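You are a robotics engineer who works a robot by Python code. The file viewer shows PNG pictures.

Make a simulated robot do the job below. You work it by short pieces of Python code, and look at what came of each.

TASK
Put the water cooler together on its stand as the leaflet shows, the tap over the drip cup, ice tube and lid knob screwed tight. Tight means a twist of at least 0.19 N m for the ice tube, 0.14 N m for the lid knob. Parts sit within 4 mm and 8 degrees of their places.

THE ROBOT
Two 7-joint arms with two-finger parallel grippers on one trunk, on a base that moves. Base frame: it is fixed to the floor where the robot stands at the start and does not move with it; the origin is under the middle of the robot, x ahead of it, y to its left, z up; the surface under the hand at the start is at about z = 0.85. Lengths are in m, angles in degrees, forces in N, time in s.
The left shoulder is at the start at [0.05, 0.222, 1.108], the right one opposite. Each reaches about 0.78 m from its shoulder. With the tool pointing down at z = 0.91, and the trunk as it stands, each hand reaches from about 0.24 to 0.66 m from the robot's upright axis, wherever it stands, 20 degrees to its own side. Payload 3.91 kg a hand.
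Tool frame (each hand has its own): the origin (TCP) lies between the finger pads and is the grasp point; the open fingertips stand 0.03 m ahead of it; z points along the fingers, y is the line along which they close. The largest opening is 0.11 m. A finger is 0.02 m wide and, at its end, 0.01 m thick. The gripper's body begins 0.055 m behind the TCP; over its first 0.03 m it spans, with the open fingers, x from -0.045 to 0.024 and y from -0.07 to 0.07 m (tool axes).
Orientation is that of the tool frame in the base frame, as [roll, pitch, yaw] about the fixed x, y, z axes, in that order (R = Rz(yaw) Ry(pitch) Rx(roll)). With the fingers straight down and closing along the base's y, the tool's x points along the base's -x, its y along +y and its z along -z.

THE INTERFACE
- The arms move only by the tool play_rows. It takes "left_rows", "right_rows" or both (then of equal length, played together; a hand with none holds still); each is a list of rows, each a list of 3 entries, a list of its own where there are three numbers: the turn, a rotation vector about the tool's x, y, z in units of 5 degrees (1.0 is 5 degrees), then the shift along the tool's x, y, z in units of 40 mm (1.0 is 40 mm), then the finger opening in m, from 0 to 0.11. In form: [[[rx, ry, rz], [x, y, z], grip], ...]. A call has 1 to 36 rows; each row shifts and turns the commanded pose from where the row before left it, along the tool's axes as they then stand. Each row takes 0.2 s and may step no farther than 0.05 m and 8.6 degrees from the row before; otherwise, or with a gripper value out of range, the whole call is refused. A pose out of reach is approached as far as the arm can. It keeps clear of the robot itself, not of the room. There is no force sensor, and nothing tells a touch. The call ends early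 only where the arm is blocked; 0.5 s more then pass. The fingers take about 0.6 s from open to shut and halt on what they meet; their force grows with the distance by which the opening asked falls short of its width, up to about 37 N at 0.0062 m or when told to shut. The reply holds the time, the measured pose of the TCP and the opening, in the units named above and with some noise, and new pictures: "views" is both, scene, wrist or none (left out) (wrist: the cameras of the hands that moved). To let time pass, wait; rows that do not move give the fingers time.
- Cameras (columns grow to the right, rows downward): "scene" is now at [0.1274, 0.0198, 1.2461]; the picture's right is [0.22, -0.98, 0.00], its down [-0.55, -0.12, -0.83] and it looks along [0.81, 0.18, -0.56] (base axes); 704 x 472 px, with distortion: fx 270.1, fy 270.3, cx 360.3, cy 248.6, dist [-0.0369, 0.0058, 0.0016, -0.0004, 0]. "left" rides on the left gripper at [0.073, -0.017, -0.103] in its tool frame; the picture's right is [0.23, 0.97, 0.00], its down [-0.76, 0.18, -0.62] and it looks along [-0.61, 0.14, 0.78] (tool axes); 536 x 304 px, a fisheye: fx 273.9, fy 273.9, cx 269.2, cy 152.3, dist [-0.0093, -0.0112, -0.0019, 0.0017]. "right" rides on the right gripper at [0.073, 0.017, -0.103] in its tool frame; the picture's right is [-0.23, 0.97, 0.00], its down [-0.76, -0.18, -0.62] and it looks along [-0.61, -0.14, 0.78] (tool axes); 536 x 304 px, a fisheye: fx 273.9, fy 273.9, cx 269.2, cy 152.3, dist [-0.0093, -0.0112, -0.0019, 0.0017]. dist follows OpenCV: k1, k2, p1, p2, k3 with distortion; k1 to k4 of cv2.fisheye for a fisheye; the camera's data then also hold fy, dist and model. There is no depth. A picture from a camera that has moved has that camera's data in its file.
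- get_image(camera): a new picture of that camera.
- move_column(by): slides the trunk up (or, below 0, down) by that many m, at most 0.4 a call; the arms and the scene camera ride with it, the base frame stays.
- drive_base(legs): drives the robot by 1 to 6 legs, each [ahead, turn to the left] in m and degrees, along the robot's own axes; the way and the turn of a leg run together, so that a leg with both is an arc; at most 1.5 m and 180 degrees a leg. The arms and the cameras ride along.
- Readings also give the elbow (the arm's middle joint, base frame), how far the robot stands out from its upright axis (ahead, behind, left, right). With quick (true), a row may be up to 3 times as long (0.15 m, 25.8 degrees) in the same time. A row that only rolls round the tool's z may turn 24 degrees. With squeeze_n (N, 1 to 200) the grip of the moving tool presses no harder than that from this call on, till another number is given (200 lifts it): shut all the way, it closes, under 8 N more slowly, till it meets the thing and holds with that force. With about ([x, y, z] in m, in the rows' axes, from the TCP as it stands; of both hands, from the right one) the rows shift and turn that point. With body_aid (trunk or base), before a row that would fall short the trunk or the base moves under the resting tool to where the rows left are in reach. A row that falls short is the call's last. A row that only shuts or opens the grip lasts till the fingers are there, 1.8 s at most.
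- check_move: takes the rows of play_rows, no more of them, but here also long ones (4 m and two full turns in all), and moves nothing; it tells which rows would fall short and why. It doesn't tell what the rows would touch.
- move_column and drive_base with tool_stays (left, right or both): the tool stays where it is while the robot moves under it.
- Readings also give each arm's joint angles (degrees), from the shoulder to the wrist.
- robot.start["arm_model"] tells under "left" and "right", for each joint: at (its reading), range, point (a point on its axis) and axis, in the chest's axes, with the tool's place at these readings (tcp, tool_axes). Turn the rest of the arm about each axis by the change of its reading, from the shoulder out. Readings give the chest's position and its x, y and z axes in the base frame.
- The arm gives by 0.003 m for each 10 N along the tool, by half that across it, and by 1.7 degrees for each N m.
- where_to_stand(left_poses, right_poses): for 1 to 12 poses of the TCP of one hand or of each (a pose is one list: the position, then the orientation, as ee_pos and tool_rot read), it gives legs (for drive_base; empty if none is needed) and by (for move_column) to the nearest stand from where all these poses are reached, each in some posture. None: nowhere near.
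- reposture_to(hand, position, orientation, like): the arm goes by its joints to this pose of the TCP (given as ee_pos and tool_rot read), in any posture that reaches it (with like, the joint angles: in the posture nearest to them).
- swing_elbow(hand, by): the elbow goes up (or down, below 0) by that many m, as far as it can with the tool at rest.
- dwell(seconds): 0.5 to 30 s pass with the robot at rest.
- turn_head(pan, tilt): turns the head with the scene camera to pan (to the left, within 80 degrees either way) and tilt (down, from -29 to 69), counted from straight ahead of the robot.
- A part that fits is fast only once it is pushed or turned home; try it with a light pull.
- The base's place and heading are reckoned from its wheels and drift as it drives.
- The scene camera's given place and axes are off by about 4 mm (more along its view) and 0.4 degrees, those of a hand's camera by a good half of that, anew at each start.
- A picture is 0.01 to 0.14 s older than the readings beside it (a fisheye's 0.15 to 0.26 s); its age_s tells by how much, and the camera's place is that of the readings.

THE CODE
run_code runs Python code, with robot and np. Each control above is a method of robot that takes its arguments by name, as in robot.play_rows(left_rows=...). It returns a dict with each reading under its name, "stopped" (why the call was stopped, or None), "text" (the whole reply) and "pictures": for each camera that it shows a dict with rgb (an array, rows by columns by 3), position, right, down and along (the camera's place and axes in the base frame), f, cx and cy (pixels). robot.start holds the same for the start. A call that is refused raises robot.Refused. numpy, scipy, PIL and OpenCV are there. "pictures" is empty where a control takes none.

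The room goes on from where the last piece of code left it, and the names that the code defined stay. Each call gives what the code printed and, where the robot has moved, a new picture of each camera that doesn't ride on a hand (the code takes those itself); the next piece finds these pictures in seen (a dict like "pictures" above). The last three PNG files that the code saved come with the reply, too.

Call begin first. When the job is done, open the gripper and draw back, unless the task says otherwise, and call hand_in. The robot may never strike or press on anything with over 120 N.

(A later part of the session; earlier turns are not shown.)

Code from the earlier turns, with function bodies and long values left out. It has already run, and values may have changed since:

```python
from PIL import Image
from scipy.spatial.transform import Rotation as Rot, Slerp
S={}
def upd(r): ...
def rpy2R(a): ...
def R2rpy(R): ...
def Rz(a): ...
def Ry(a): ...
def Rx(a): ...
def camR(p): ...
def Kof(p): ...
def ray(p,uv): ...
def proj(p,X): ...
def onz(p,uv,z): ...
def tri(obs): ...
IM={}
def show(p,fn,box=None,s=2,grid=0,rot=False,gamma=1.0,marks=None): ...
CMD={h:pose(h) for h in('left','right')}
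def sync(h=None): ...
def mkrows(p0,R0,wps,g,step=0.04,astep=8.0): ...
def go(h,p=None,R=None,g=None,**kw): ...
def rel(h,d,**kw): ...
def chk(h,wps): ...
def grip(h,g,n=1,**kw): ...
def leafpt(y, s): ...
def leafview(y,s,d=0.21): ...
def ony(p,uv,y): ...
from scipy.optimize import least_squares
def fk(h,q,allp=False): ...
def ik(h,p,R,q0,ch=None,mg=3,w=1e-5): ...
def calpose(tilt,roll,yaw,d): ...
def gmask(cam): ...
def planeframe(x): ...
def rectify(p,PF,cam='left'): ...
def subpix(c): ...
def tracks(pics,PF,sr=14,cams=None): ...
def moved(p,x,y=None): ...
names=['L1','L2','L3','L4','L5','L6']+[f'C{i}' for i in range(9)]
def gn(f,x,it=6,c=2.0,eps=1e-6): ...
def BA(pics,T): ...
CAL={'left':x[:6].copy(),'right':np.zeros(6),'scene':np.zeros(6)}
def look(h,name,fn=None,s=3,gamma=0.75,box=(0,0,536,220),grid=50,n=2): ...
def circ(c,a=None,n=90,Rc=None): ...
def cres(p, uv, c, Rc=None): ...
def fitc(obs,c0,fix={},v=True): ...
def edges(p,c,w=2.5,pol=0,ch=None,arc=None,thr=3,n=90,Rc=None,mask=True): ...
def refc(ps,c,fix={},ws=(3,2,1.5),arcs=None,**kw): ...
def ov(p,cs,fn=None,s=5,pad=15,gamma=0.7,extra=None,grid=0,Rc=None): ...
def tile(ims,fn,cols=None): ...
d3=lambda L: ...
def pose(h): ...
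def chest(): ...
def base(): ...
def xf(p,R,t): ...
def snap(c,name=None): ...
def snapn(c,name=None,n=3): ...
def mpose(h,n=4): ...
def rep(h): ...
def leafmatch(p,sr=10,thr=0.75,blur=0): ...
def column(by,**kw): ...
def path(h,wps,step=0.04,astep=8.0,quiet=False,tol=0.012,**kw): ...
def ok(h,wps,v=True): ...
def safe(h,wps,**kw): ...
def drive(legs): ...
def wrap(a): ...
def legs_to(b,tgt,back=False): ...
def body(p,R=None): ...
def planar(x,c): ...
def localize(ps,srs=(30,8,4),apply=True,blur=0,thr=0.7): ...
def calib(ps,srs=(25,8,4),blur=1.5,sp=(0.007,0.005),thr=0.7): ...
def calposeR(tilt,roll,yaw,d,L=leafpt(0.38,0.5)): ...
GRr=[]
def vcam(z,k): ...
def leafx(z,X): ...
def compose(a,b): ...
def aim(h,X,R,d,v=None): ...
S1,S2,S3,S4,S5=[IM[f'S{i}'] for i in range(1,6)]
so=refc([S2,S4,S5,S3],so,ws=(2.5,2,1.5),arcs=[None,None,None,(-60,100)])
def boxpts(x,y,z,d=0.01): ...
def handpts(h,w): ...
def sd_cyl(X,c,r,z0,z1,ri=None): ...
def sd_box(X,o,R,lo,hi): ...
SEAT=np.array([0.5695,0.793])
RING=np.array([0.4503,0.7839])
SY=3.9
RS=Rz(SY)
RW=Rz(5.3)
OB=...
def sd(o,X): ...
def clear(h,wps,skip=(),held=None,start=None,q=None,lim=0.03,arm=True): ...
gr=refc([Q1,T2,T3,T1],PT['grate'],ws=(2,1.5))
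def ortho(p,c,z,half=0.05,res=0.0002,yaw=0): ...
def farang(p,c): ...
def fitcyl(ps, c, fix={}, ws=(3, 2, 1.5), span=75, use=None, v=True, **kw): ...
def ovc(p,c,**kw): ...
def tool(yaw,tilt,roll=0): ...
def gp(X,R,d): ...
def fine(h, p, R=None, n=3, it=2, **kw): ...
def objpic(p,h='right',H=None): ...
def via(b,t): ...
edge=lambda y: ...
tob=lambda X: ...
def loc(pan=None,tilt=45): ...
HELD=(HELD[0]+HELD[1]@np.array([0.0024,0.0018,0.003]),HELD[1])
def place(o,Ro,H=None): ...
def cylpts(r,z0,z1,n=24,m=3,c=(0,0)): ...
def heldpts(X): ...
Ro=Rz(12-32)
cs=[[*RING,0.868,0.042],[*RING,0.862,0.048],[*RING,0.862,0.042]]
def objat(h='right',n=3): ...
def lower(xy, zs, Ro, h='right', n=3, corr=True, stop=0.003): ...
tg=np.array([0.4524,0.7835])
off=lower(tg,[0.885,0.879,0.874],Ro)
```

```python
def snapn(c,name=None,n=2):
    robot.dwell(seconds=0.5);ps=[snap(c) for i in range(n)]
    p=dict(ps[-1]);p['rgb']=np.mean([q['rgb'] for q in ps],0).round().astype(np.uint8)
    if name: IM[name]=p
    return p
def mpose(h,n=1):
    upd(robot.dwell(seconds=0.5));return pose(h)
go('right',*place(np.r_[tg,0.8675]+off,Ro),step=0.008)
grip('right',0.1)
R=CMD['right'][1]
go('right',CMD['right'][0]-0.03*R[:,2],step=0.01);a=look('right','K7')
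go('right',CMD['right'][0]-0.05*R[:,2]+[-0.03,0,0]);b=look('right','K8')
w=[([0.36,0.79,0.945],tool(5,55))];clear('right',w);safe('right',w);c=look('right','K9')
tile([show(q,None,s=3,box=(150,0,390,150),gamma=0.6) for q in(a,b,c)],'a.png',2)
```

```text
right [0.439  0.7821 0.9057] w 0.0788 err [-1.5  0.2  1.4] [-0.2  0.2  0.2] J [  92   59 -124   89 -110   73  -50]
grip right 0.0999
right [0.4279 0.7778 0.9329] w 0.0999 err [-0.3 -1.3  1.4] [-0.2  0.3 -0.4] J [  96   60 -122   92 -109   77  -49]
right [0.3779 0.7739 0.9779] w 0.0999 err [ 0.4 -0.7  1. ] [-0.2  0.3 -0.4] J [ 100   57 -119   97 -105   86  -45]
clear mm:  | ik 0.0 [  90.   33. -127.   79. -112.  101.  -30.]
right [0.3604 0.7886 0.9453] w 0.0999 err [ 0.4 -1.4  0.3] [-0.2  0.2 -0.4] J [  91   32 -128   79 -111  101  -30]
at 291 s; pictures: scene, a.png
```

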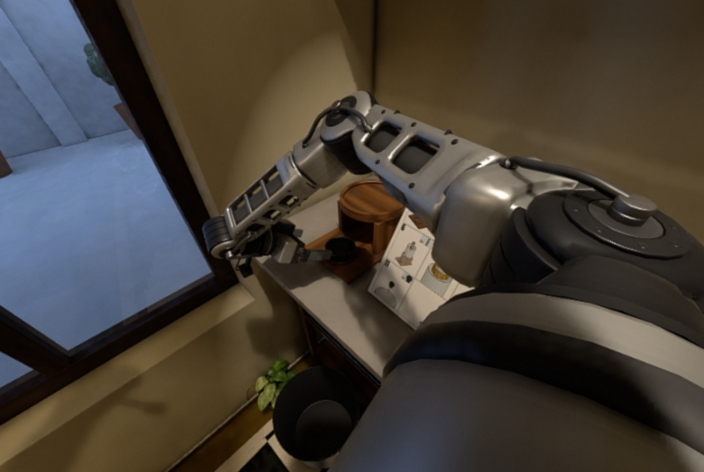

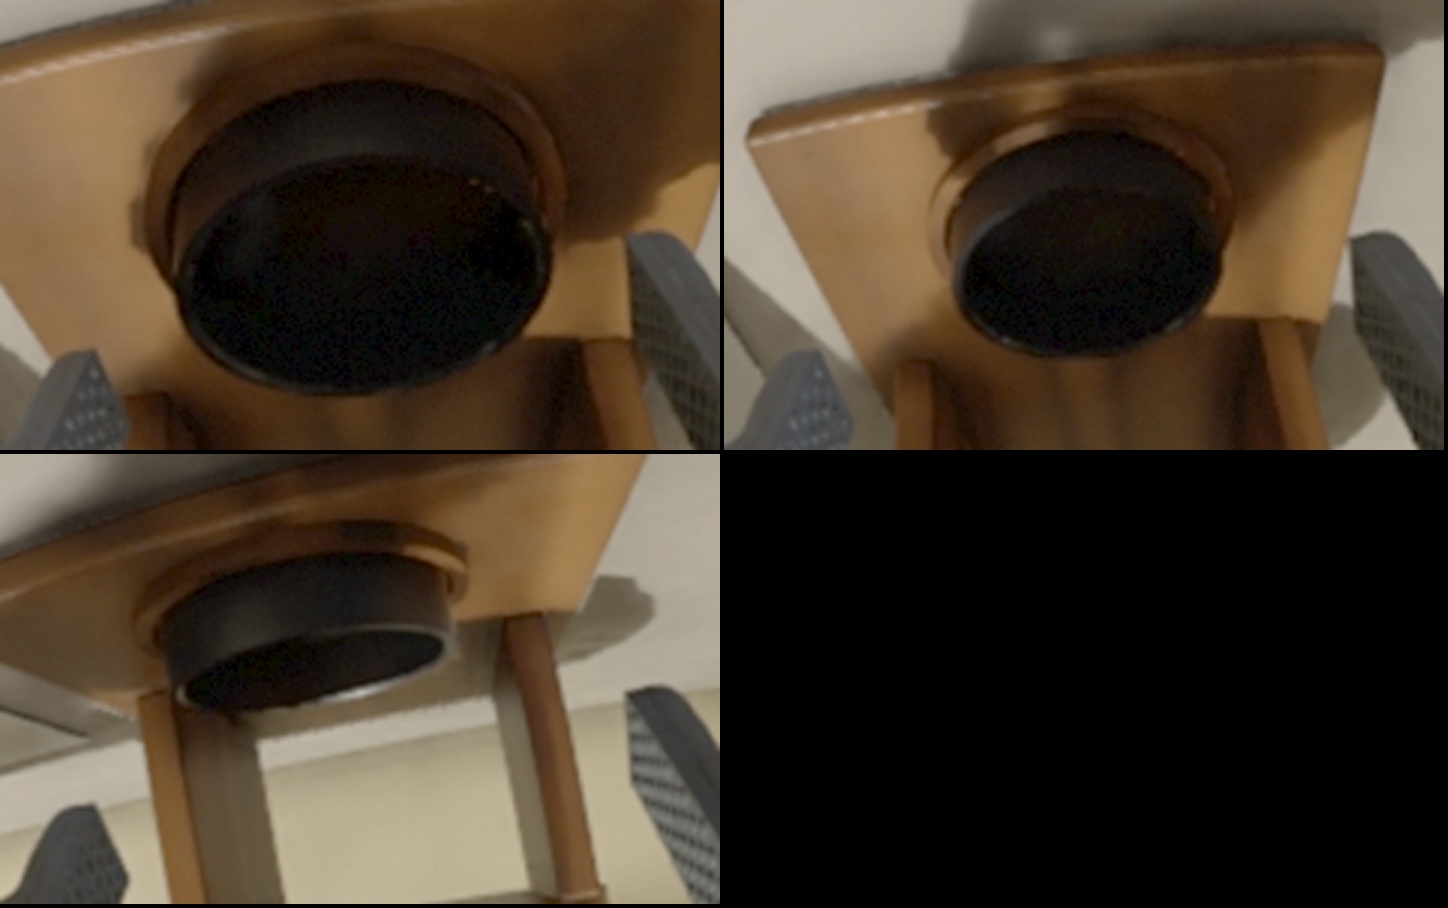

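```python
K7,K8,K9=IM['K7'],IM['K8'],IM['K9']
of=lambda L,ox=0,oy=0:(np.array(L,float)-[ox,oy])/3+[150-.33,-.33]
obs=[(K7,of([(176,280),(215,352),(350,395),(480,358),(553,260),(370,155),(250,190),(490,180)])),(K8,of([(952,275),(990,335),(1085,357),(1180,325),(1224,260)],724)),(K9,of([(176,695),(230,714),(330,702),(420,675),(456,640),(380,624),(260,645)],0,454))]
c=fitc(obs,[0.452,0.784,0.886,0.04])
def fit6(obs,c,fixr=None):
    f=lambda x:np.concatenate([cres(p,uv,[*x[:3],fixr or x[3]],Rot.from_rotvec([x[4],x[5],0]).as_matrix()) for p,uv in obs if len(uv)])
    s=least_squares(f,np.r_[c,0,0],loss='soft_l1',f_scale=0.4,x_scale=0.001);print('6dof',s.x[:4],'tilt',np.degrees(s.x[4:]).round(2),'med',np.median(np.abs(s.fun)).round(2));return s.x
fit6(obs,c)
print(tri([(K8,of((1383,57),724)),(S5,d3((1076,131))),(S1,d3((1145,95)))]))
print(tri([(K9,of((600,885),0,454)),(S1,d3((948,515))),(S5,d3((918,460)))]))
print(onz(K8,of([(1383,57),(747,143)],724),0.863))
tile([ov(q,[c,[*c[:2],0.862,0.0465],[*c[:2],0.869,0.0465]],s=4,pad=8,gamma=0.5) for q in(K7,K8,K9)],'a.png')
```

```text
circle [0.4504 0.7851 0.8893 0.0388] med px 0.31 n 20
6dof [0.4504 0.7851 0.8894 0.0389] tilt [-0.65  0.11] med 0.16
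(array([0.3906, 0.8684, 0.8626]), [array([0.9, 0.9]), array([-0.6, -0.2]), array([ 0.3, -0.7])])
(array([0.5067, 0.8635, 0.9633]), [array([-0.6, -0.2]), array([0.4, 0.2]), array([0.1, 0.1])])
[[0.3895 0.8671 0.863 ]
 [0.4052 0.691  0.863 ]]
at 291 s; pictures: a.png
```

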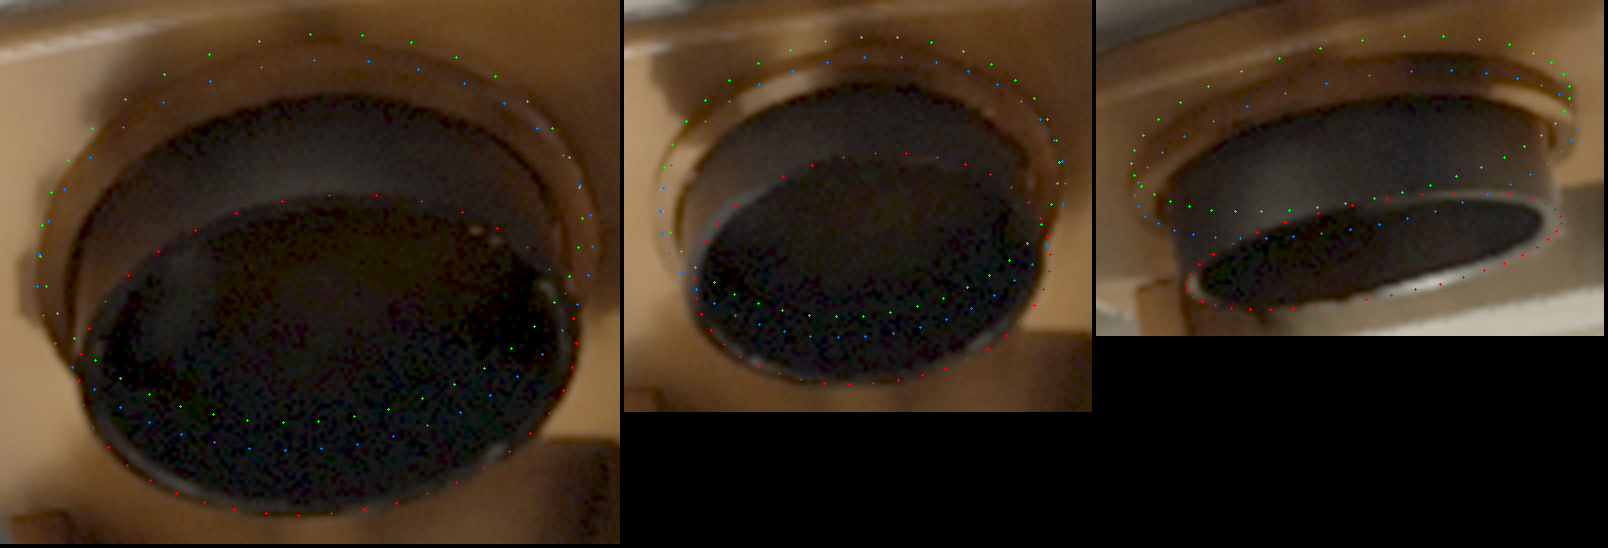

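```python
CUP=np.array([0.4504,0.7851,0.8893])
OB['cup']=('c',CUP[:2],0.04,0.85,0.889);OB['plate']=('b',np.r_[SEAT,0.85],RS,(-.174,-.089,0),(.09,.089,.0155))
OB['tray']=('b',np.array([0.389,0.178,0.85]),RW,(-.005,-0.47,-0.01),(0.44,0.005,0.005))
def turn_to(hd):
    d=wrap(hd-base()[2]);drive([[0,d*0.985]])
def locB():
    upd(robot.turn_head(pan=-55,tilt=42));p=snapn('scene',None,2)
    Rc,tc=localize([p],srs=(45,10,4),blur=1.5);return xf(p,Rc,tc)
w=[([0.35,0.77,1.02],tool(10,35)),([0.33,0.70,1.18],tool(50,25)),body([0.36,-0.2,1.24],tool(-20,25))]
clear('right',w);safe('right',w)
turn_to(25);p=loc(pan=0)
for roll,yaw in[(180,117),(180,105),(0,90),(0,100)]:
    R=tool(yaw,25,roll);g=gp([*gr[:2],0.8653],R,0.0255)
    w=[([0.6,0.08,1.18],tool(25,20,0 if roll==0 else 90)),([0.70,0.10,1.05],R),(g+[0,0,0.05],R,0.098),(g,R)]
    print(roll,yaw);clear('right',w,skip=('grate',));print(ok('right',w))
```

```text
clear mm:  | ik 0.0 [132.  52. -95. 126. -78.  99. -88.]
right [0.2156 0.6441 1.2424] w 0.0999 err [0.3 1.2 2.4] [-0.  -0.1 -0.1] J [133  52 -96 126 -78  98 -88]
drive None  [ 0.114   0.2431 25.6306]
loc dx,dy mm [-1.0292  0.5257] deg 1.322 n 266 med 0.08
base [ 0.113   0.2436 26.853 ]
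180 117
clear mm: tray/fing 2, table/fing 7 | ik 0.0 [  79.   49. -110.   52.  -50.   65. -101.]
True
180 105
clear mm: tray/fing 2, table/fing 7 | ik 0.0 [  80.   53. -112.   60.  -51.   57.  -87.]
True
0 90
clear mm: tray/fing 2, table/fing 7 | ik 0.1214 [ 100.   56. -146.   94. -119.   12. -171.]
right hand would fall short: row 2, 3, 4 (row 2: joint 7 at its end (1 is at the shoulder); short by 0.107 m and 42.0 degrees; another posture of the arm reaches the last pose; with body_aid the robot looks for a place from which the rows are in reach)
False
0 100
clear mm: tray/fing 2, table/fing 7 | ik 0.1457 [  98.   56. -146.   92. -129.    7. -171.]
right hand would fall short: row 2, 3, 4 (row 2: joint 7 at its end (1 is at the shoulder); short by 0.114 m and 52.0 degrees; another posture of the arm reaches the last pose; with body_aid the robot looks for a place from which the rows are in reach)
False
at 301 s; pictures: scene
```

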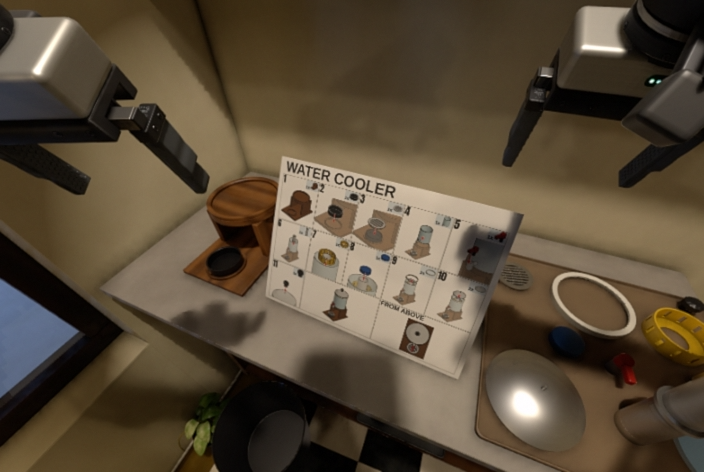

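```python
for tilt in(22,26,30):
    R=tool(10,tilt,180);g=gp([*CUP[:2],0.891],R,0.0255)
    print(tilt);clear('right',[(g+[0,0,0.025],R,0.082),(g,R,0.082),(g,R,0.1),(g-0.05*R[:,2],R,0.1)],start=(g+[-0.06,0,0.06],R),arm=False)
R=tool(115,28,180);g=gp([*gr[:2],0.8653],R,0.0255)
w=[([0.6,0.08,1.18],tool(25,20,90)),([0.70,0.08,1.05],R),(g+[0,0,0.06],R,0.1)]
clear('right',w);safe('right',w[:2]);a=look('right','Q4')
safe('right',w[2:]);b=look('right','Q5')
gr2=refc([a,b],gr,ws=(4,3,2))
tile([ov(q,[gr2],s=4) for q in(a,b)]+[ortho(q,gr2,gr2[2],yaw=109) for q in(a,b)],'a.png',2)
```

```text
22
clear mm: cup/fing 1, plate/fing 18 | ik 0 [133.  52. -96. 126. -78.  98. -88.]
26
clear mm: cup/fing 1, plate/fing 17 | ik 0 [133.  52. -96. 126. -78.  98. -88.]
30
clear mm: cup/fing 1, plate/fing 17 | ik 0 [133.  52. -96. 126. -78.  98. -88.]
clear mm:  | ik 0.0 [  87.   54. -112.   59.  -48.   69.  -96.]
right [0.7003 0.0785 1.0507] w 0.0999 err [ 0.3 -1.5  0.7] [-0.1  0.2  0.1] J [ 101   72 -109   76  -56   81  -89]
right [0.7352 0.1514 0.948 ] w 0.0999 err [-0.6  0.1  0.2] [-0.   0.1 -0. ] J [  85   54 -108   58  -51   69  -95]
circle [0.7337 0.162  0.8706 0.0404] med px 0.3 n 157
at 306 s; pictures: scene, a.png
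```

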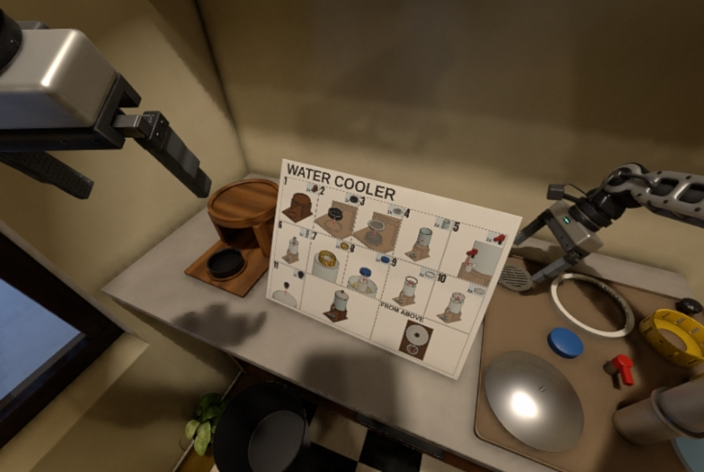

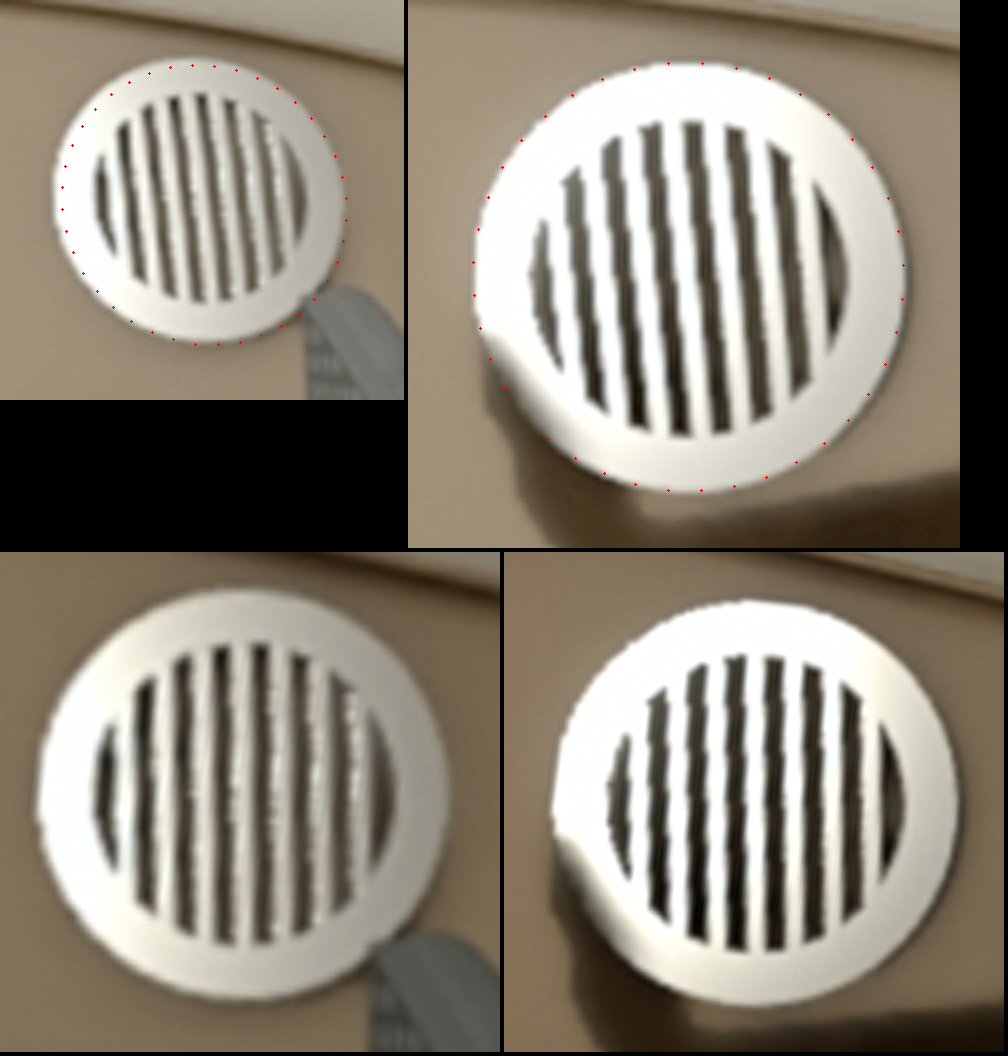

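```python
gr2=refc([b],gr2,fix={2:0.868},ws=(3,2))
def touchdown(h,p,R,dz=0.002,nmax=8,thr=0.0017,**kw):
    # steps down until the reading lags; returns the measured pose
    p=np.array(p,float);go(h,p,R,step=0.01,quiet=True,**kw);e0=mpose(h)[0]-p
    for i in range(nmax):
        p=p-[0,0,dz];go(h,p,R,quiet=True);m=mpose(h);e=m[0]-p
        print('  z',p[2].round(4),'err',np.round(e*1000,1))
        if e[2]-e0[2]>thr: return m,e0
    return None,e0
g=gp([*gr2[:2],0.8665],R,0.025)
lowz=lambda p,R:min((p+R@[sx*.01,0,0.03])[2] for sx in(-1,1))
print(g,lowz(g,R))
m,e0=touchdown('right',g+[0,0,0.005],R,nmax=6)
print('tip at touch',lowz(*m) if m else None)
```

```text
circle [0.7338 0.1618 0.868  0.0409] med px 0.09 n 86
[0.7387 0.1511 0.8886] 0.8573905464078465
  z 0.8916 err [-0.5  1.4  0. ]
  z 0.8896 err [0.2 1.6 0.7]
  z 0.8876 err [-0.7  1.1 -0.3]
  z 0.8856 err [-0.6  1.5  0.9]
  z 0.8836 err [-0.3  0.7  1.3]
  z 0.8816 err [-0.3  0.6  3.3]
tip at touch 0.8537077733362839
at 315 s; pictures: scene
```

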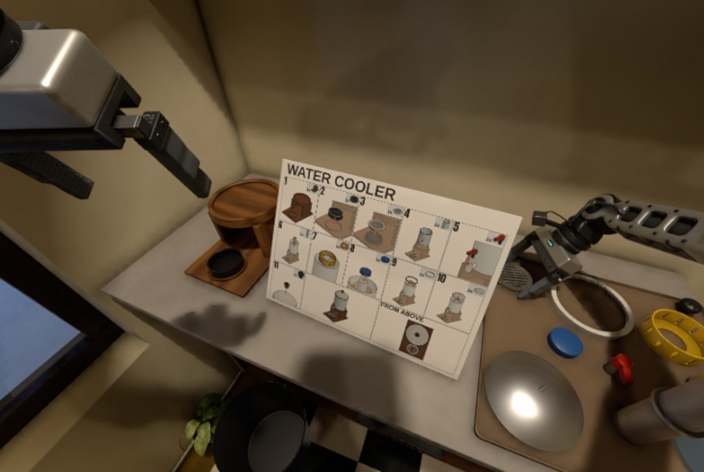

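```python
go('right',[g[0]+0.0004,g[1]-0.001,0.8872],R)
a=look('right','Q6')
grip('right',0.0,squeeze_n=15)
b=look('right','Q7');gr3=refc([b],gr2,fix={3:0.041},ws=(4,3,2))
O=np.r_[gr3[:3]];HELD=(b['rightR'].T@(O-b['rightP']),b['rightR'].T@Rz(109));print(HELD[0])
rel('right',[0,0,0.05],step=0.012)
c=look('right','Q8');q=objpic(c)
cc=refc([q],[0,0,0,0.041],fix={3:0.041},ws=(4,3,2));x6=fit6([(q,edges(q,cc,2))],cc,0.041)
tile([ov(b,[gr3],s=4,pad=25),ov(q,[cc],s=4,pad=25),ortho(q,cc,cc[2])],'a.png')
```

```text
right [0.7383 0.1513 0.888 ] w 0.0997 err [-0.8  1.2  0.8] [-0.1 -0.   0.1] J [  77   48 -109   48  -46   66 -103]
grip right 0.0809
circle [0.7316 0.1663 0.8677 0.041 ] med px 0.09 n 87
[0.0054 0.0002 0.0259]
right [0.7377 0.1509 0.9369] w 0.0809 err [-1.4  0.8 -0.3] [-0.1  0.  -0. ] J [  83   52 -109   56  -50   69  -97]
circle [-0.0003 -0.0016 -0.      0.041 ] med px 0.16 n 86
6dof [-0.0007 -0.0015  0.0001 -0.2048] tilt [-0.78 -2.11] med 0.09
at 320 s; pictures: scene
```

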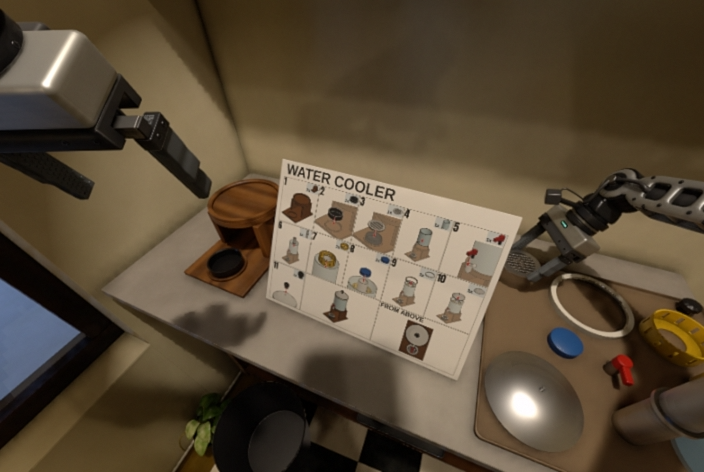

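```python
g6=refc([IM['Q6']],gr3,fix={3:0.041},ws=(5,3,2));g6b=refc([IM['Q6']],gr2,fix={3:0.041},ws=(5,3,2))
refc([IM['Q5']],gr2,fix={3:0.041},ws=(3,2));refc([IM['Q4']],gr2,fix={3:0.041},ws=(3,2))
tile([ov(IM['Q6'],[g6,gr2],s=4,pad=25),ov(b,[gr3],s=4,pad=25),ov(q,[cc],s=4,pad=25),ortho(q,cc,cc[2])],'b.png',2)
```

```text
circle [0.7324 0.1646 0.8653 0.041 ] med px 0.69 n 35
circle [0.7338 0.1624 0.8674 0.041 ] med px 0.06 n 87
circle [0.7337 0.1617 0.8675 0.041 ] med px 0.08 n 86
circle [0.7319 0.1632 0.8696 0.041 ] med px 0.05 n 85
at 320 s; pictures: b.png
```

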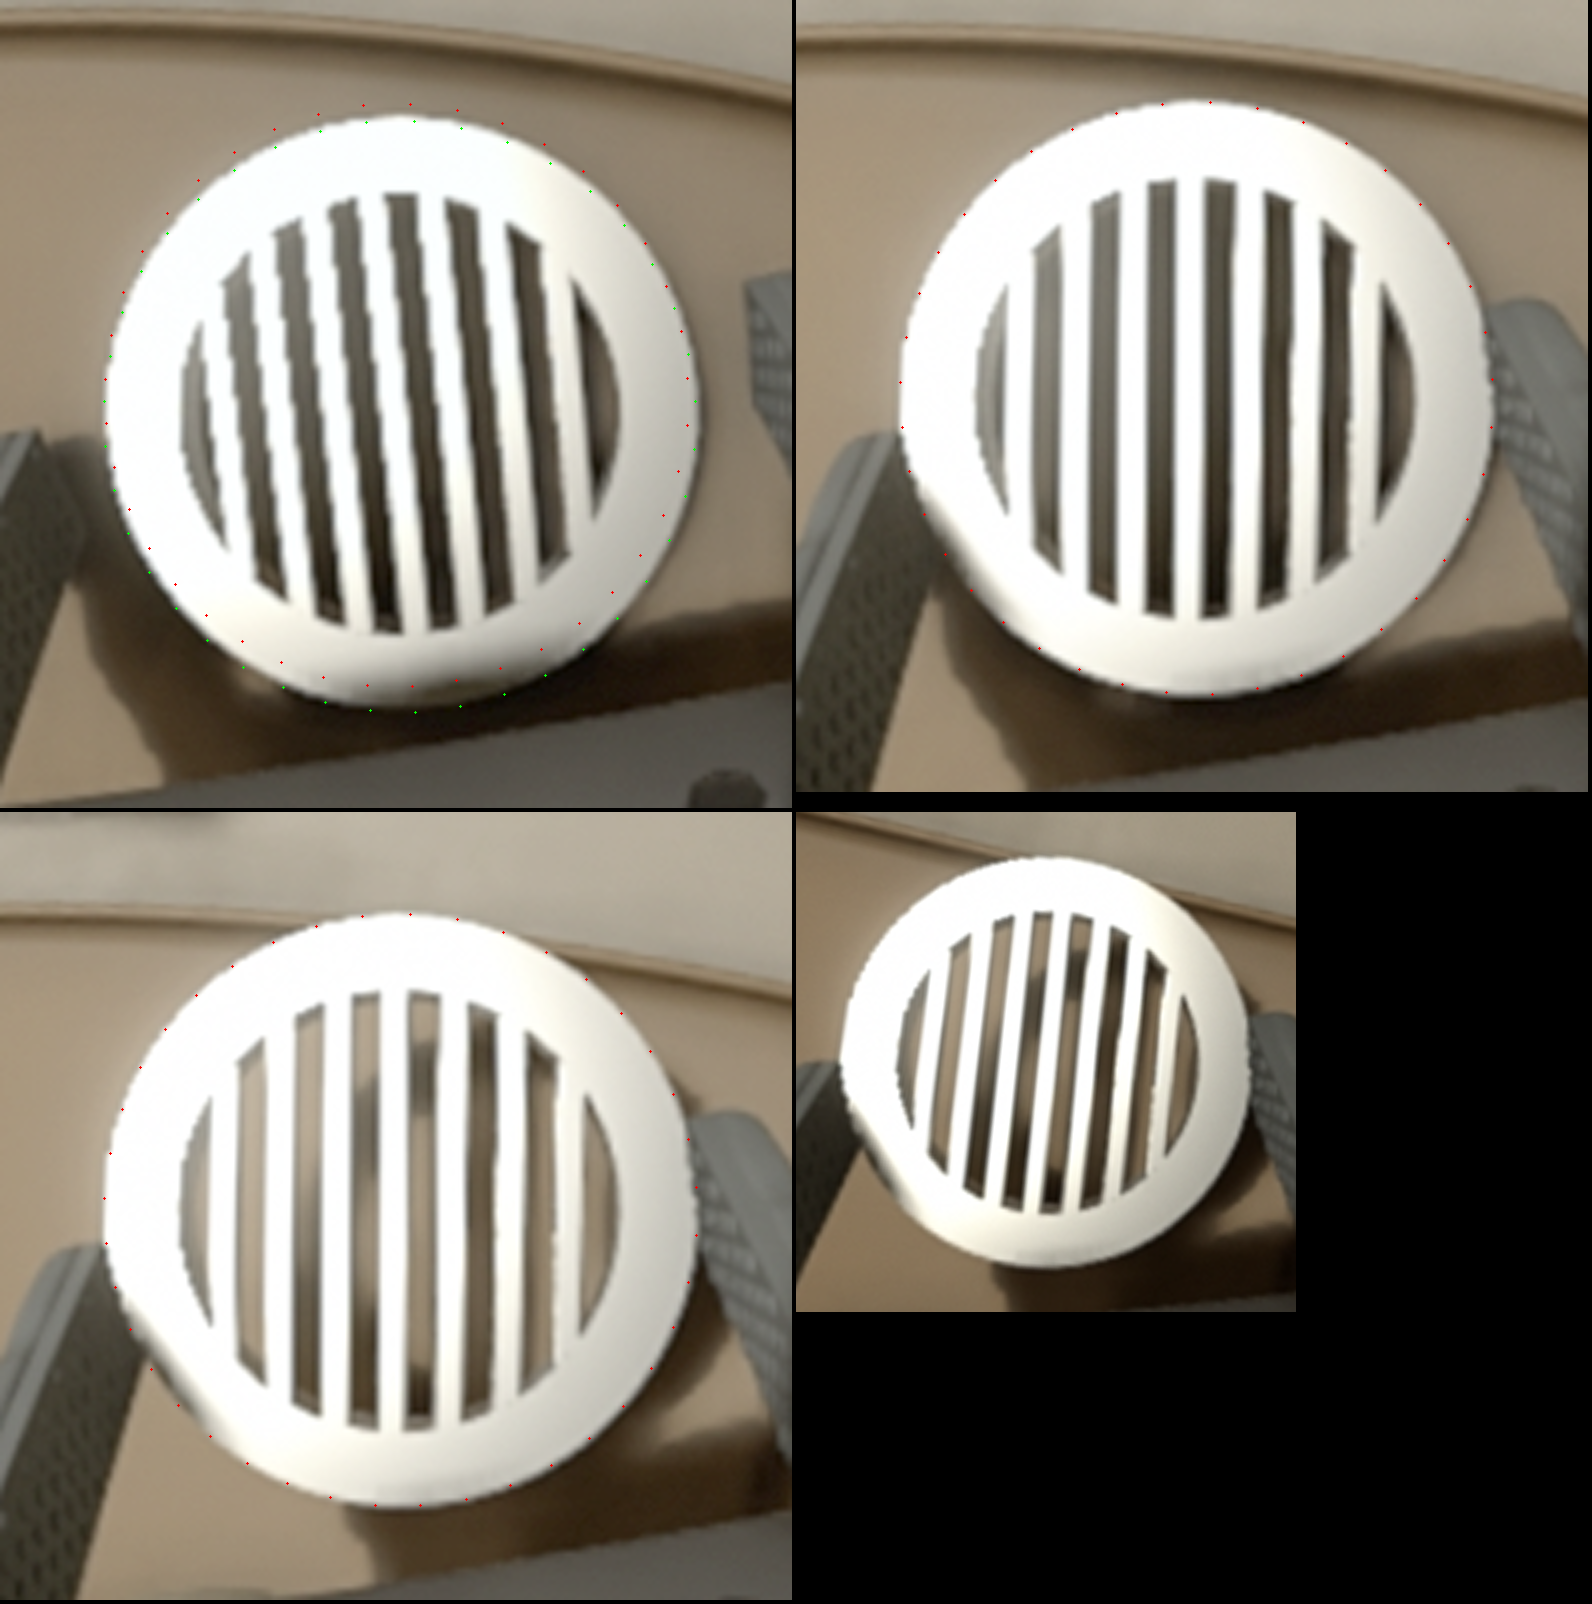

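```python
for h,ns in[('right',['Q4','Q5','Q6','Q7','Q8','K7','K8','K9','K2','Q1']),('left',['S1','S2','S3','S4','S5','F6','F7'])]:
    L=[];A=[]
    for n in ns:
        p=IM[n];L.append(p[h+'R'].T@(p['position']-p[h+'P']));A.append(p[h+'R'].T@camR(p))
    Am=Rot.from_matrix(A).mean()
    print(np.c_[np.array(L)*1000,(Am.inv()*Rot.from_matrix(A)).as_rotvec(degrees=True)].round(2))
print(fit6([(IM['Q7'],edges(IM['Q7'],gr3,2))],gr3,0.041))
print(proj(IM['Q7'],gr3[:3]),proj(q,cc[:3]))
```

```text
[[  76.36   17.1  -101.48   -0.03    0.13    0.03]
 [  73.33   17.24 -103.29   -0.16    0.07   -0.04]
 [  73.49   17.68 -104.11   -0.05   -0.07    0.05]
 [  73.72   17.5  -103.87   -0.02   -0.04    0.06]
 [  73.12   18.72 -104.23    0.07    0.09   -0.08]
 [  73.04   20.01 -103.02   -0.02   -0.19   -0.06]
 [  73.48   17.74 -103.99    0.02   -0.1    -0.06]
 [  73.5    19.05 -105.84    0.19    0.28   -0.02]
 [  72.26   17.61 -104.87   -0.02   -0.07    0.03]
 [  73.9    17.96 -103.15    0.02   -0.08    0.09]]
[[  75.2   -17.54 -104.81   -0.01    0.02   -0.02]
 [  72.93  -16.15 -107.02   -0.04   -0.03   -0.06]
 [  75.06  -19.   -104.43   -0.12   -0.04   -0.04]
 [  73.34  -17.75 -105.95    0.28    0.19    0.02]
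 [  73.7   -17.14 -106.73    0.07   -0.1     0.15]
 [  75.21  -19.84 -103.93   -0.24   -0.02    0.06]
 [  74.25  -18.26 -105.66    0.06   -0.03   -0.12]]
6dof [ 0.7314  0.1661  0.8679 10.3717] tilt [ 1.02 -0.92] med 0.12
[ 0.7314  0.1661  0.8679 10.3717  0.0177 -0.016 ]
[267.4366 104.3888] [267.5299 104.3324]
at 320 s; pictures: none, as the robot has not moved
```

```python
MOUNT={}
for h in('left','right'):
    ps=[p for n,p in IM.items() if p.get('cam')==h and h+'P' in p and n[0] not in 'CLTG' and not(h=='right' and n[0]=='R')]
    if h=='left':
        for n in names+['T1','T2','T3']:
            p=dict(IM[n]);p['leftP']=np.array(p['S']['left_ee_pos']);p['leftR']=rpy2R(p['S']['left_tool_rot']);ps.append(p)
    else: ps+=[moved(p,z_) for p in GRr for z_ in[CAL['right']]]
    MOUNT[h]=(np.mean([p[h+'R'].T@(p['position']-p[h+'P']) for p in ps],0),Rot.from_matrix([p[h+'R'].T@camR(p) for p in ps]).mean().as_matrix());print(h,len(ps),MOUNT[h][0])
def attool(p,P_,R_):
    h=p['cam'];q=dict(p);q[h+'P'],q[h+'R']=P_,R_;q['position']=P_+R_@MOUNT[h][0];q['right'],q['down'],q['along']=(R_@MOUNT[h][1]).T;return q
def fuse(p):
    h=p['cam']
    if h=='scene': return p
    R_=Rot.from_matrix([p[h+'R'],camR(p)@MOUNT[h][1].T]).mean().as_matrix()
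    return attool(p,0.5*(p[h+'P']+p['position']-R_@MOUNT[h][0]),R_)
_snap=snap
def snap(c,name=None):
    p=fuse(_snap(c))
    if c!='scene': p['cmd']=CMD[c]
    if name: IM[name]=p
    return p
def objpic(p,h='right',H=None):
    H=H or HELD;return attool(p,-H[1].T@H[0],H[1].T)
q=objpic(IM['Q8']);cc=refc([q],cc,fix={3:0.041},ws=(4,3,2))
HELD=(HELD[0]+HELD[1]@cc[:3],HELD[1]@Rz(-5.7));print(HELD[0])
q=objpic(IM['Q8']);Image.fromarray(ortho(q,[0,0],0)).save('a.png')
del OB['grate']
w=[([0.70,0.08,1.06],None),([0.58,0.12,1.2],tool(70,28,180)),body([0.38,-0.2,1.24],tool(0,28,180))]
clear('right',w);safe('right',w)
```

```text
left 27 [ 0.0751 -0.0176 -0.1055]
right 22 [ 0.0736  0.0178 -0.1037]
circle [ 0.0001 -0.0005 -0.0002  0.041 ] med px 0.15 n 86
[0.0053 0.0006 0.0261]
clear mm:  | ik 0.0 [128.  58. -93. 128. -83.  91.  70.]
right [0.542  0.238  1.2389] w 0.0809 err [-0.4  1.2 -1.1] [ 0.1 -0.3  0.2] J [129  58 -95 128 -83  90  70]
at 323 s; pictures: scene, a.png
```

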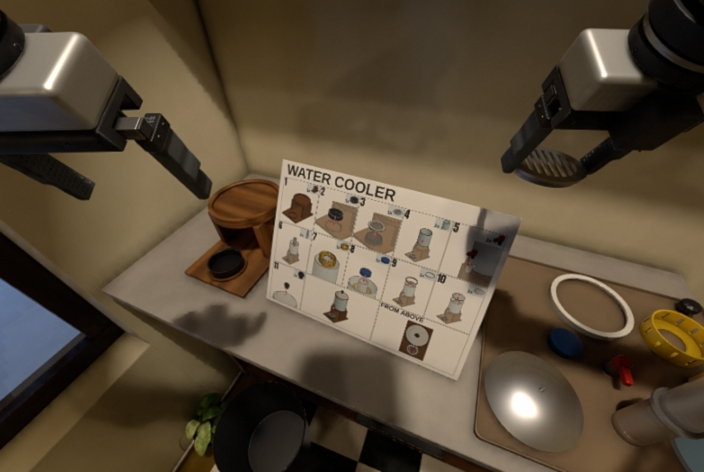

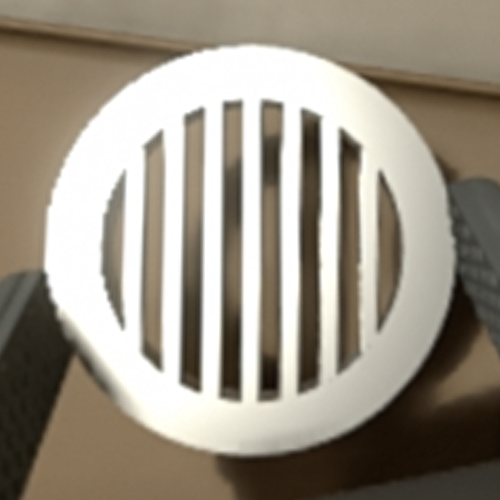

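```python
turn_to(105);p=locB()
Ro=Rz(SY);hp=heldpts(np.vstack([cylpts(0.041,-0.003,0,m=2),cylpts(0.035,-0.013,0,m=2)]))
w=[place([0.34,0.72,1.12],Ro),place([0.385,0.78,0.96],Ro)]
clear('right',w,held=hp);safe('right',w);a=look('right','K10')
w=[place([0.39,0.78,0.92],Ro)]
clear('right',w,held=hp);safe('right',w);b=look('right','K11')
tile([show(q,None,s=3,box=(130,0,410,190),gamma=0.6,marks=[(proj(q,circ([*CUP,0.04],n=40)),(0,255,0)),(proj(q,circ(so,n=80)),(255,0,0))]) for q in(a,b)],'b.png')
```

```text
drive None  [  0.1132   0.2434 105.453 ]
loc dx,dy mm [ 1.1704 -0.7983] deg -1.566 n 91 med 0.12
base [  0.1142   0.2426 103.9872]
clear mm:  | ik 0.0 [ 100.   52. -122.   97. -107.   85.  136.]
right [0.3679 0.7757 0.98  ] w 0.0809 err [-0.7 -0.3 -0.6] [ 0.3 -0.2  0.2] J [ 103   52 -124   98 -106   85  136]
clear mm: cup/held 18 | ik 0.0 [  98.   51. -125.   94. -108.   80.  137.]
right [0.3729 0.7765 0.9407] w 0.0809 err [-0.6  0.4  0.1] [ 0.3 -0.2  0.2] J [  97   51 -125   95 -109   80  138]
at 336 s; pictures: scene, b.png
```

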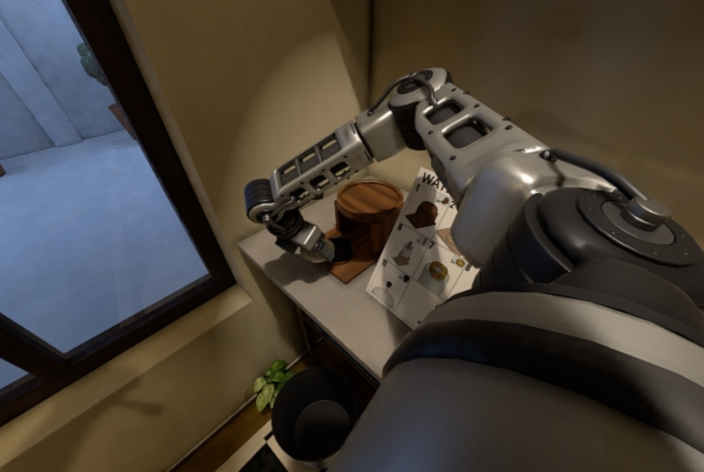

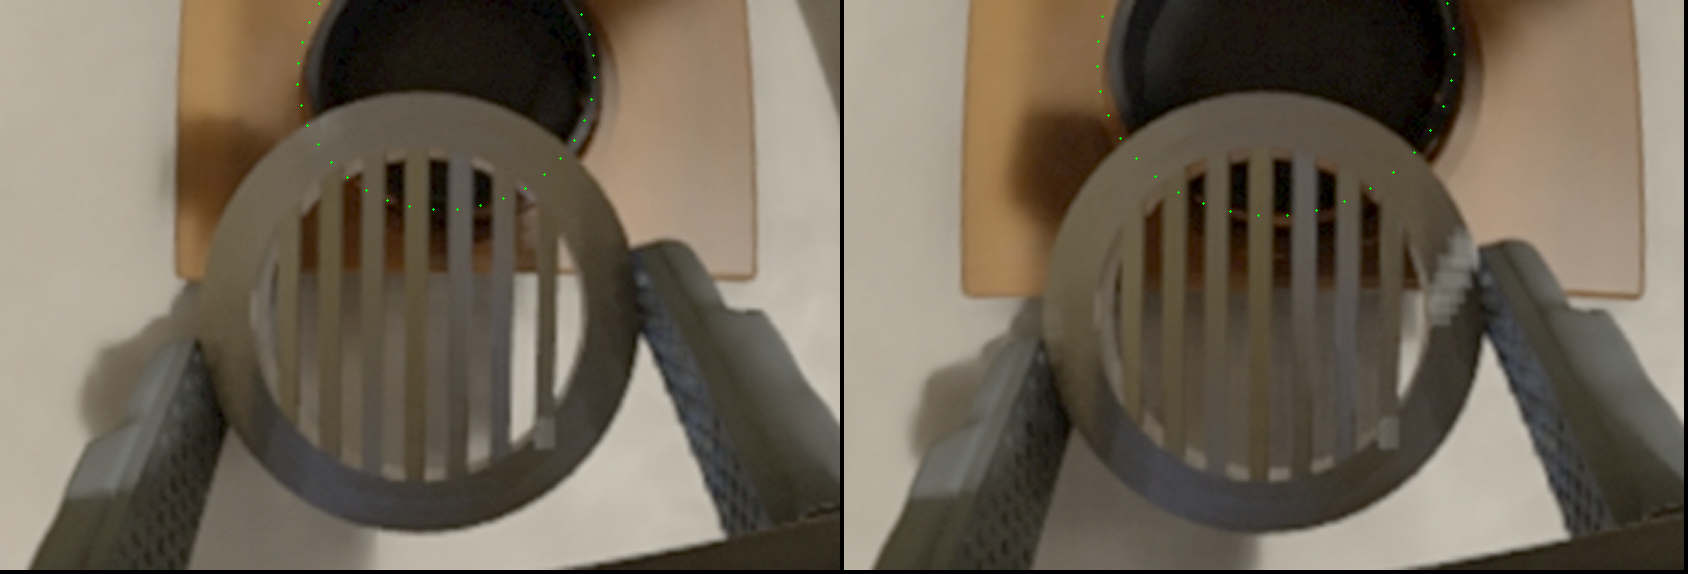

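```python
w=[place([0.415,0.782,0.925],Ro)]
clear('right',w,held=hp);safe('right',w);c=look('right','K12')
w=[place([0.425,0.782,0.955],Ro)]
clear('right',w,held=hp);safe('right',w);d=look('right','K13')
cn=refc([a,b,c,d],[CUP[0],CUP[1]-0.002,CUP[2],0.04],fix={2:0.889},arcs=[(60,120),(60,110),(-80,80),(-80,80)],pol=1)
for q in(a,b,c,d): print(np.round((q['rightP']-q['cmd'][0])*1000,1))
tile([ov(q,[cn],s=4,pad=20,gamma=0.6) for q in(b,c,d)],'a.png')
```

```text
clear mm: cup/held 23, cup/fing 26 | ik 0.0 [  99.   55. -126.   95. -110.   79.  134.]
right [0.3985 0.7793 0.9448] w 0.0809 err [-0.   1.2 -0.8] [-0.2  0.  -0.3] J [  98   55 -125   94 -109   80  134]
clear mm: seat/held 19 | ik 0.0 [ 102.   58. -124.   97. -109.   83.  131.]
right [0.408  0.778  0.9752] w 0.0809 err [-0.5 -0.1 -0.4] [-0.2  0.  -0.3] J [ 102   58 -124   97 -109   83  131]
circle [0.4492 0.7829 0.889  0.0406] med px 0.45 n 208
[-1.1 -0.2 -1.3]
[-0.5 -0.1 -0.1]
[-0.2  1.2 -1.2]
[-1.  -0.3 -0.1]
at 338 s; pictures: scene, a.png
```

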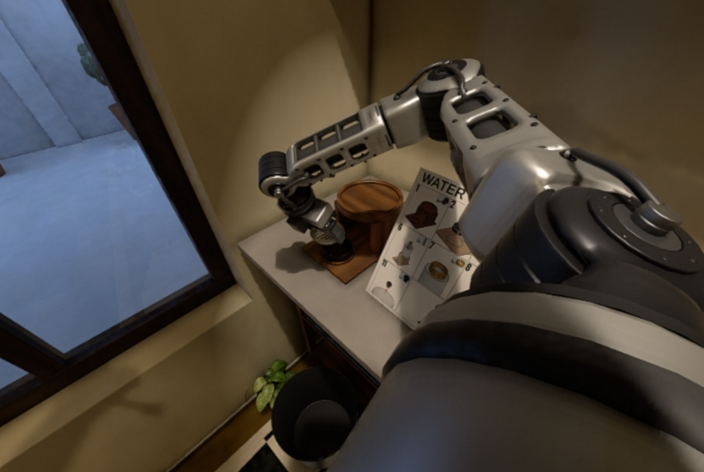

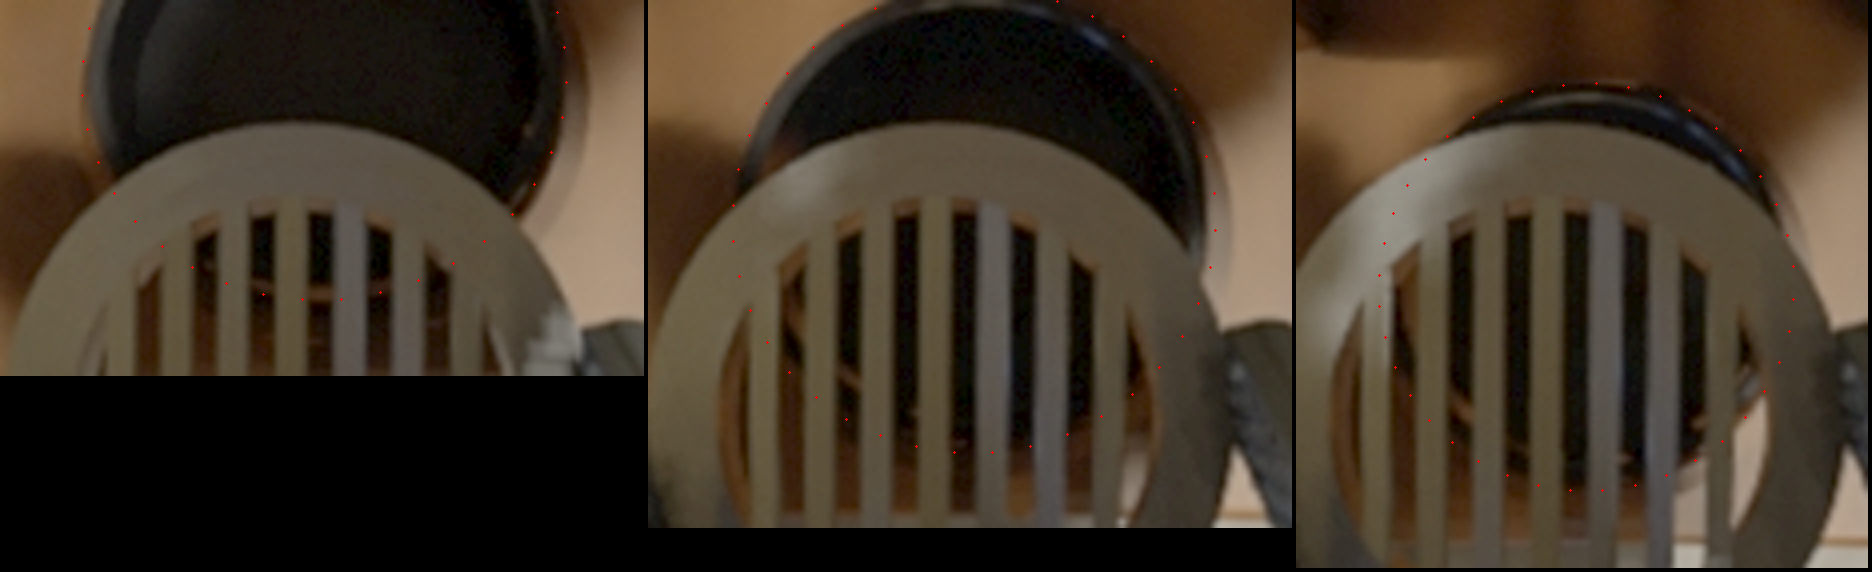

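```python
def steps(xy,zs,Ro,h='right',stop=0.0025,bias=(0,0,0)):
    for z in zs:
        go(h,*place(np.r_[xy,z]-np.array(bias),Ro),step=0.008,quiet=True);p=snapn(h,None,1);o=p[h+'P']+p[h+'R']@HELD[0];e=o-np.r_[xy,z]
        print(f'z {z:.4f} err',np.round(e*1000,1),np.round(Rot.from_matrix(p[h+'R']@HELD[1]@Ro.T).as_rotvec(degrees=True),1),'w',S[h+'_gripper_width'])
        if e[2]>stop: print('held up at',o[2].round(4));break
    return p
tg=cn[:2]
go('right',*place([0.43,0.783,0.92],Ro),quiet=True)
p=steps(tg,[0.915,0.906,0.902,0.899,0.896,0.893,0.891,0.889],Ro,bias=(-0.0006,0.0002,-0.0005))
q=objpic(p);cc=refc([q],[0,0,0,0.041],fix={3:0.041},ws=(3,2))
ov(q,[cc],'b.png',s=4,pad=30)
```

```text
z 0.9150 err [ 0.3 -1.   0.1] [-0.1 -0.  -0.3] w 0.0809
z 0.9060 err [-0.9 -0.8  0.9] [-0.1  0.  -0.3] w 0.0809
z 0.9020 err [0.6 0.6 0.6] [-0.1  0.1 -0.2] w 0.0809
z 0.8990 err [-0.2 -0.6 -0.6] [-0.1 -0.1 -0.2] w 0.0809
z 0.8960 err [-0.2  0.   0.1] [-0.2 -0.  -0.2] w 0.0809
z 0.8930 err [0.2 0.2 1.3] [-0.2 -0.1 -0.3] w 0.0809
z 0.8910 err [0.2 0.1 3.1] [-0.3 -0.2 -0.3] w 0.0809
held up at 0.8941
circle [-0.     -0.     -0.0006  0.041 ] med px 0.14 n 77
at 346 s; pictures: scene, b.png
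```

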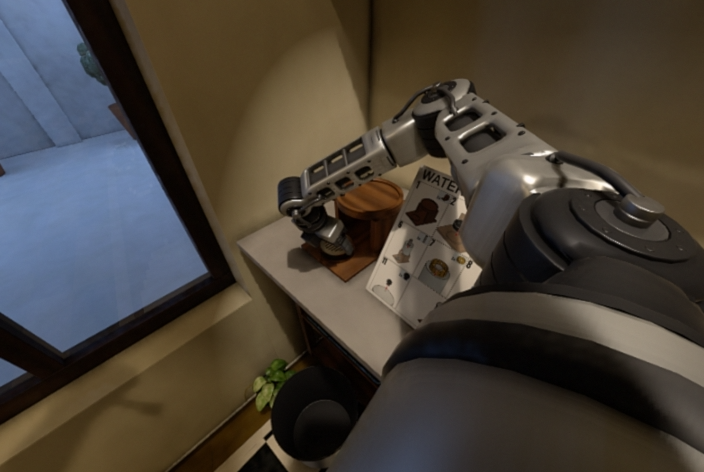

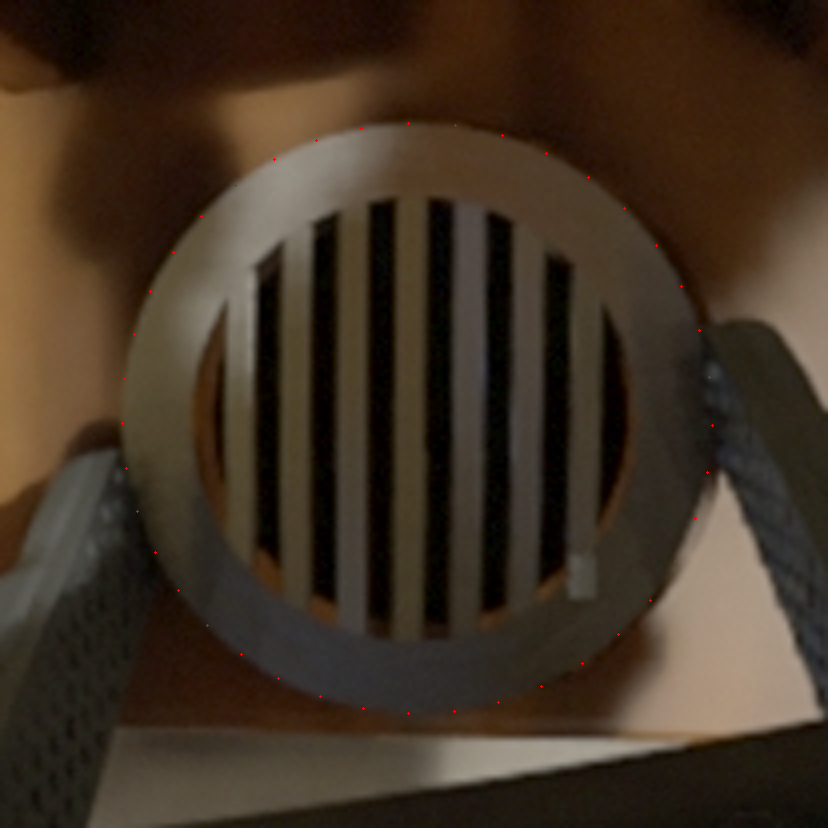

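```python
go('right',*place(np.r_[tg,0.8935],Ro),quiet=True)
grip('right',0.1)
R=CMD['right'][1]
go('right',CMD['right'][0]-0.04*R[:,2],step=0.012);a=look('right','K14')
w=[([0.36,0.77,1.0],None),([0.32,0.75,1.05],tool(10,30,90)),([0.33,0.78,1.0],tool(5,45,0)),([0.355,0.79,0.95],tool(5,55))];clear('right',w);safe('right',w);c=look('right','K15')
ga=refc([a],[*tg,0.8935,0.041],fix={3:0.041})
tile([ortho(a,ga,ga[2],half=0.1,res=0.0004,yaw=SY),show(c,None,s=4,box=(170,0,370,130),gamma=0.6)],'a.png')
```

```text
grip right 0.0999
right [0.4155 0.7725 0.9493] w 0.0999 err [ 0.8 -1.3 -0.2] [ 0.1  0.1 -0.3] J [  98   59 -122   97 -111   82  132]
clear mm:  | ik 0.0 [  95.   28. -134.   79. -105.   98.  -29.]
right [0.3522 0.7902 0.949 ] w 0.0999 err [-2.8  0.2 -1. ] [-0.  0. -0.] J [  95   28 -135   79 -105   97  -28]
circle [0.4494 0.7826 0.8942 0.041 ] med px 0.06 n 88
at 355 s; pictures: scene, a.png
```

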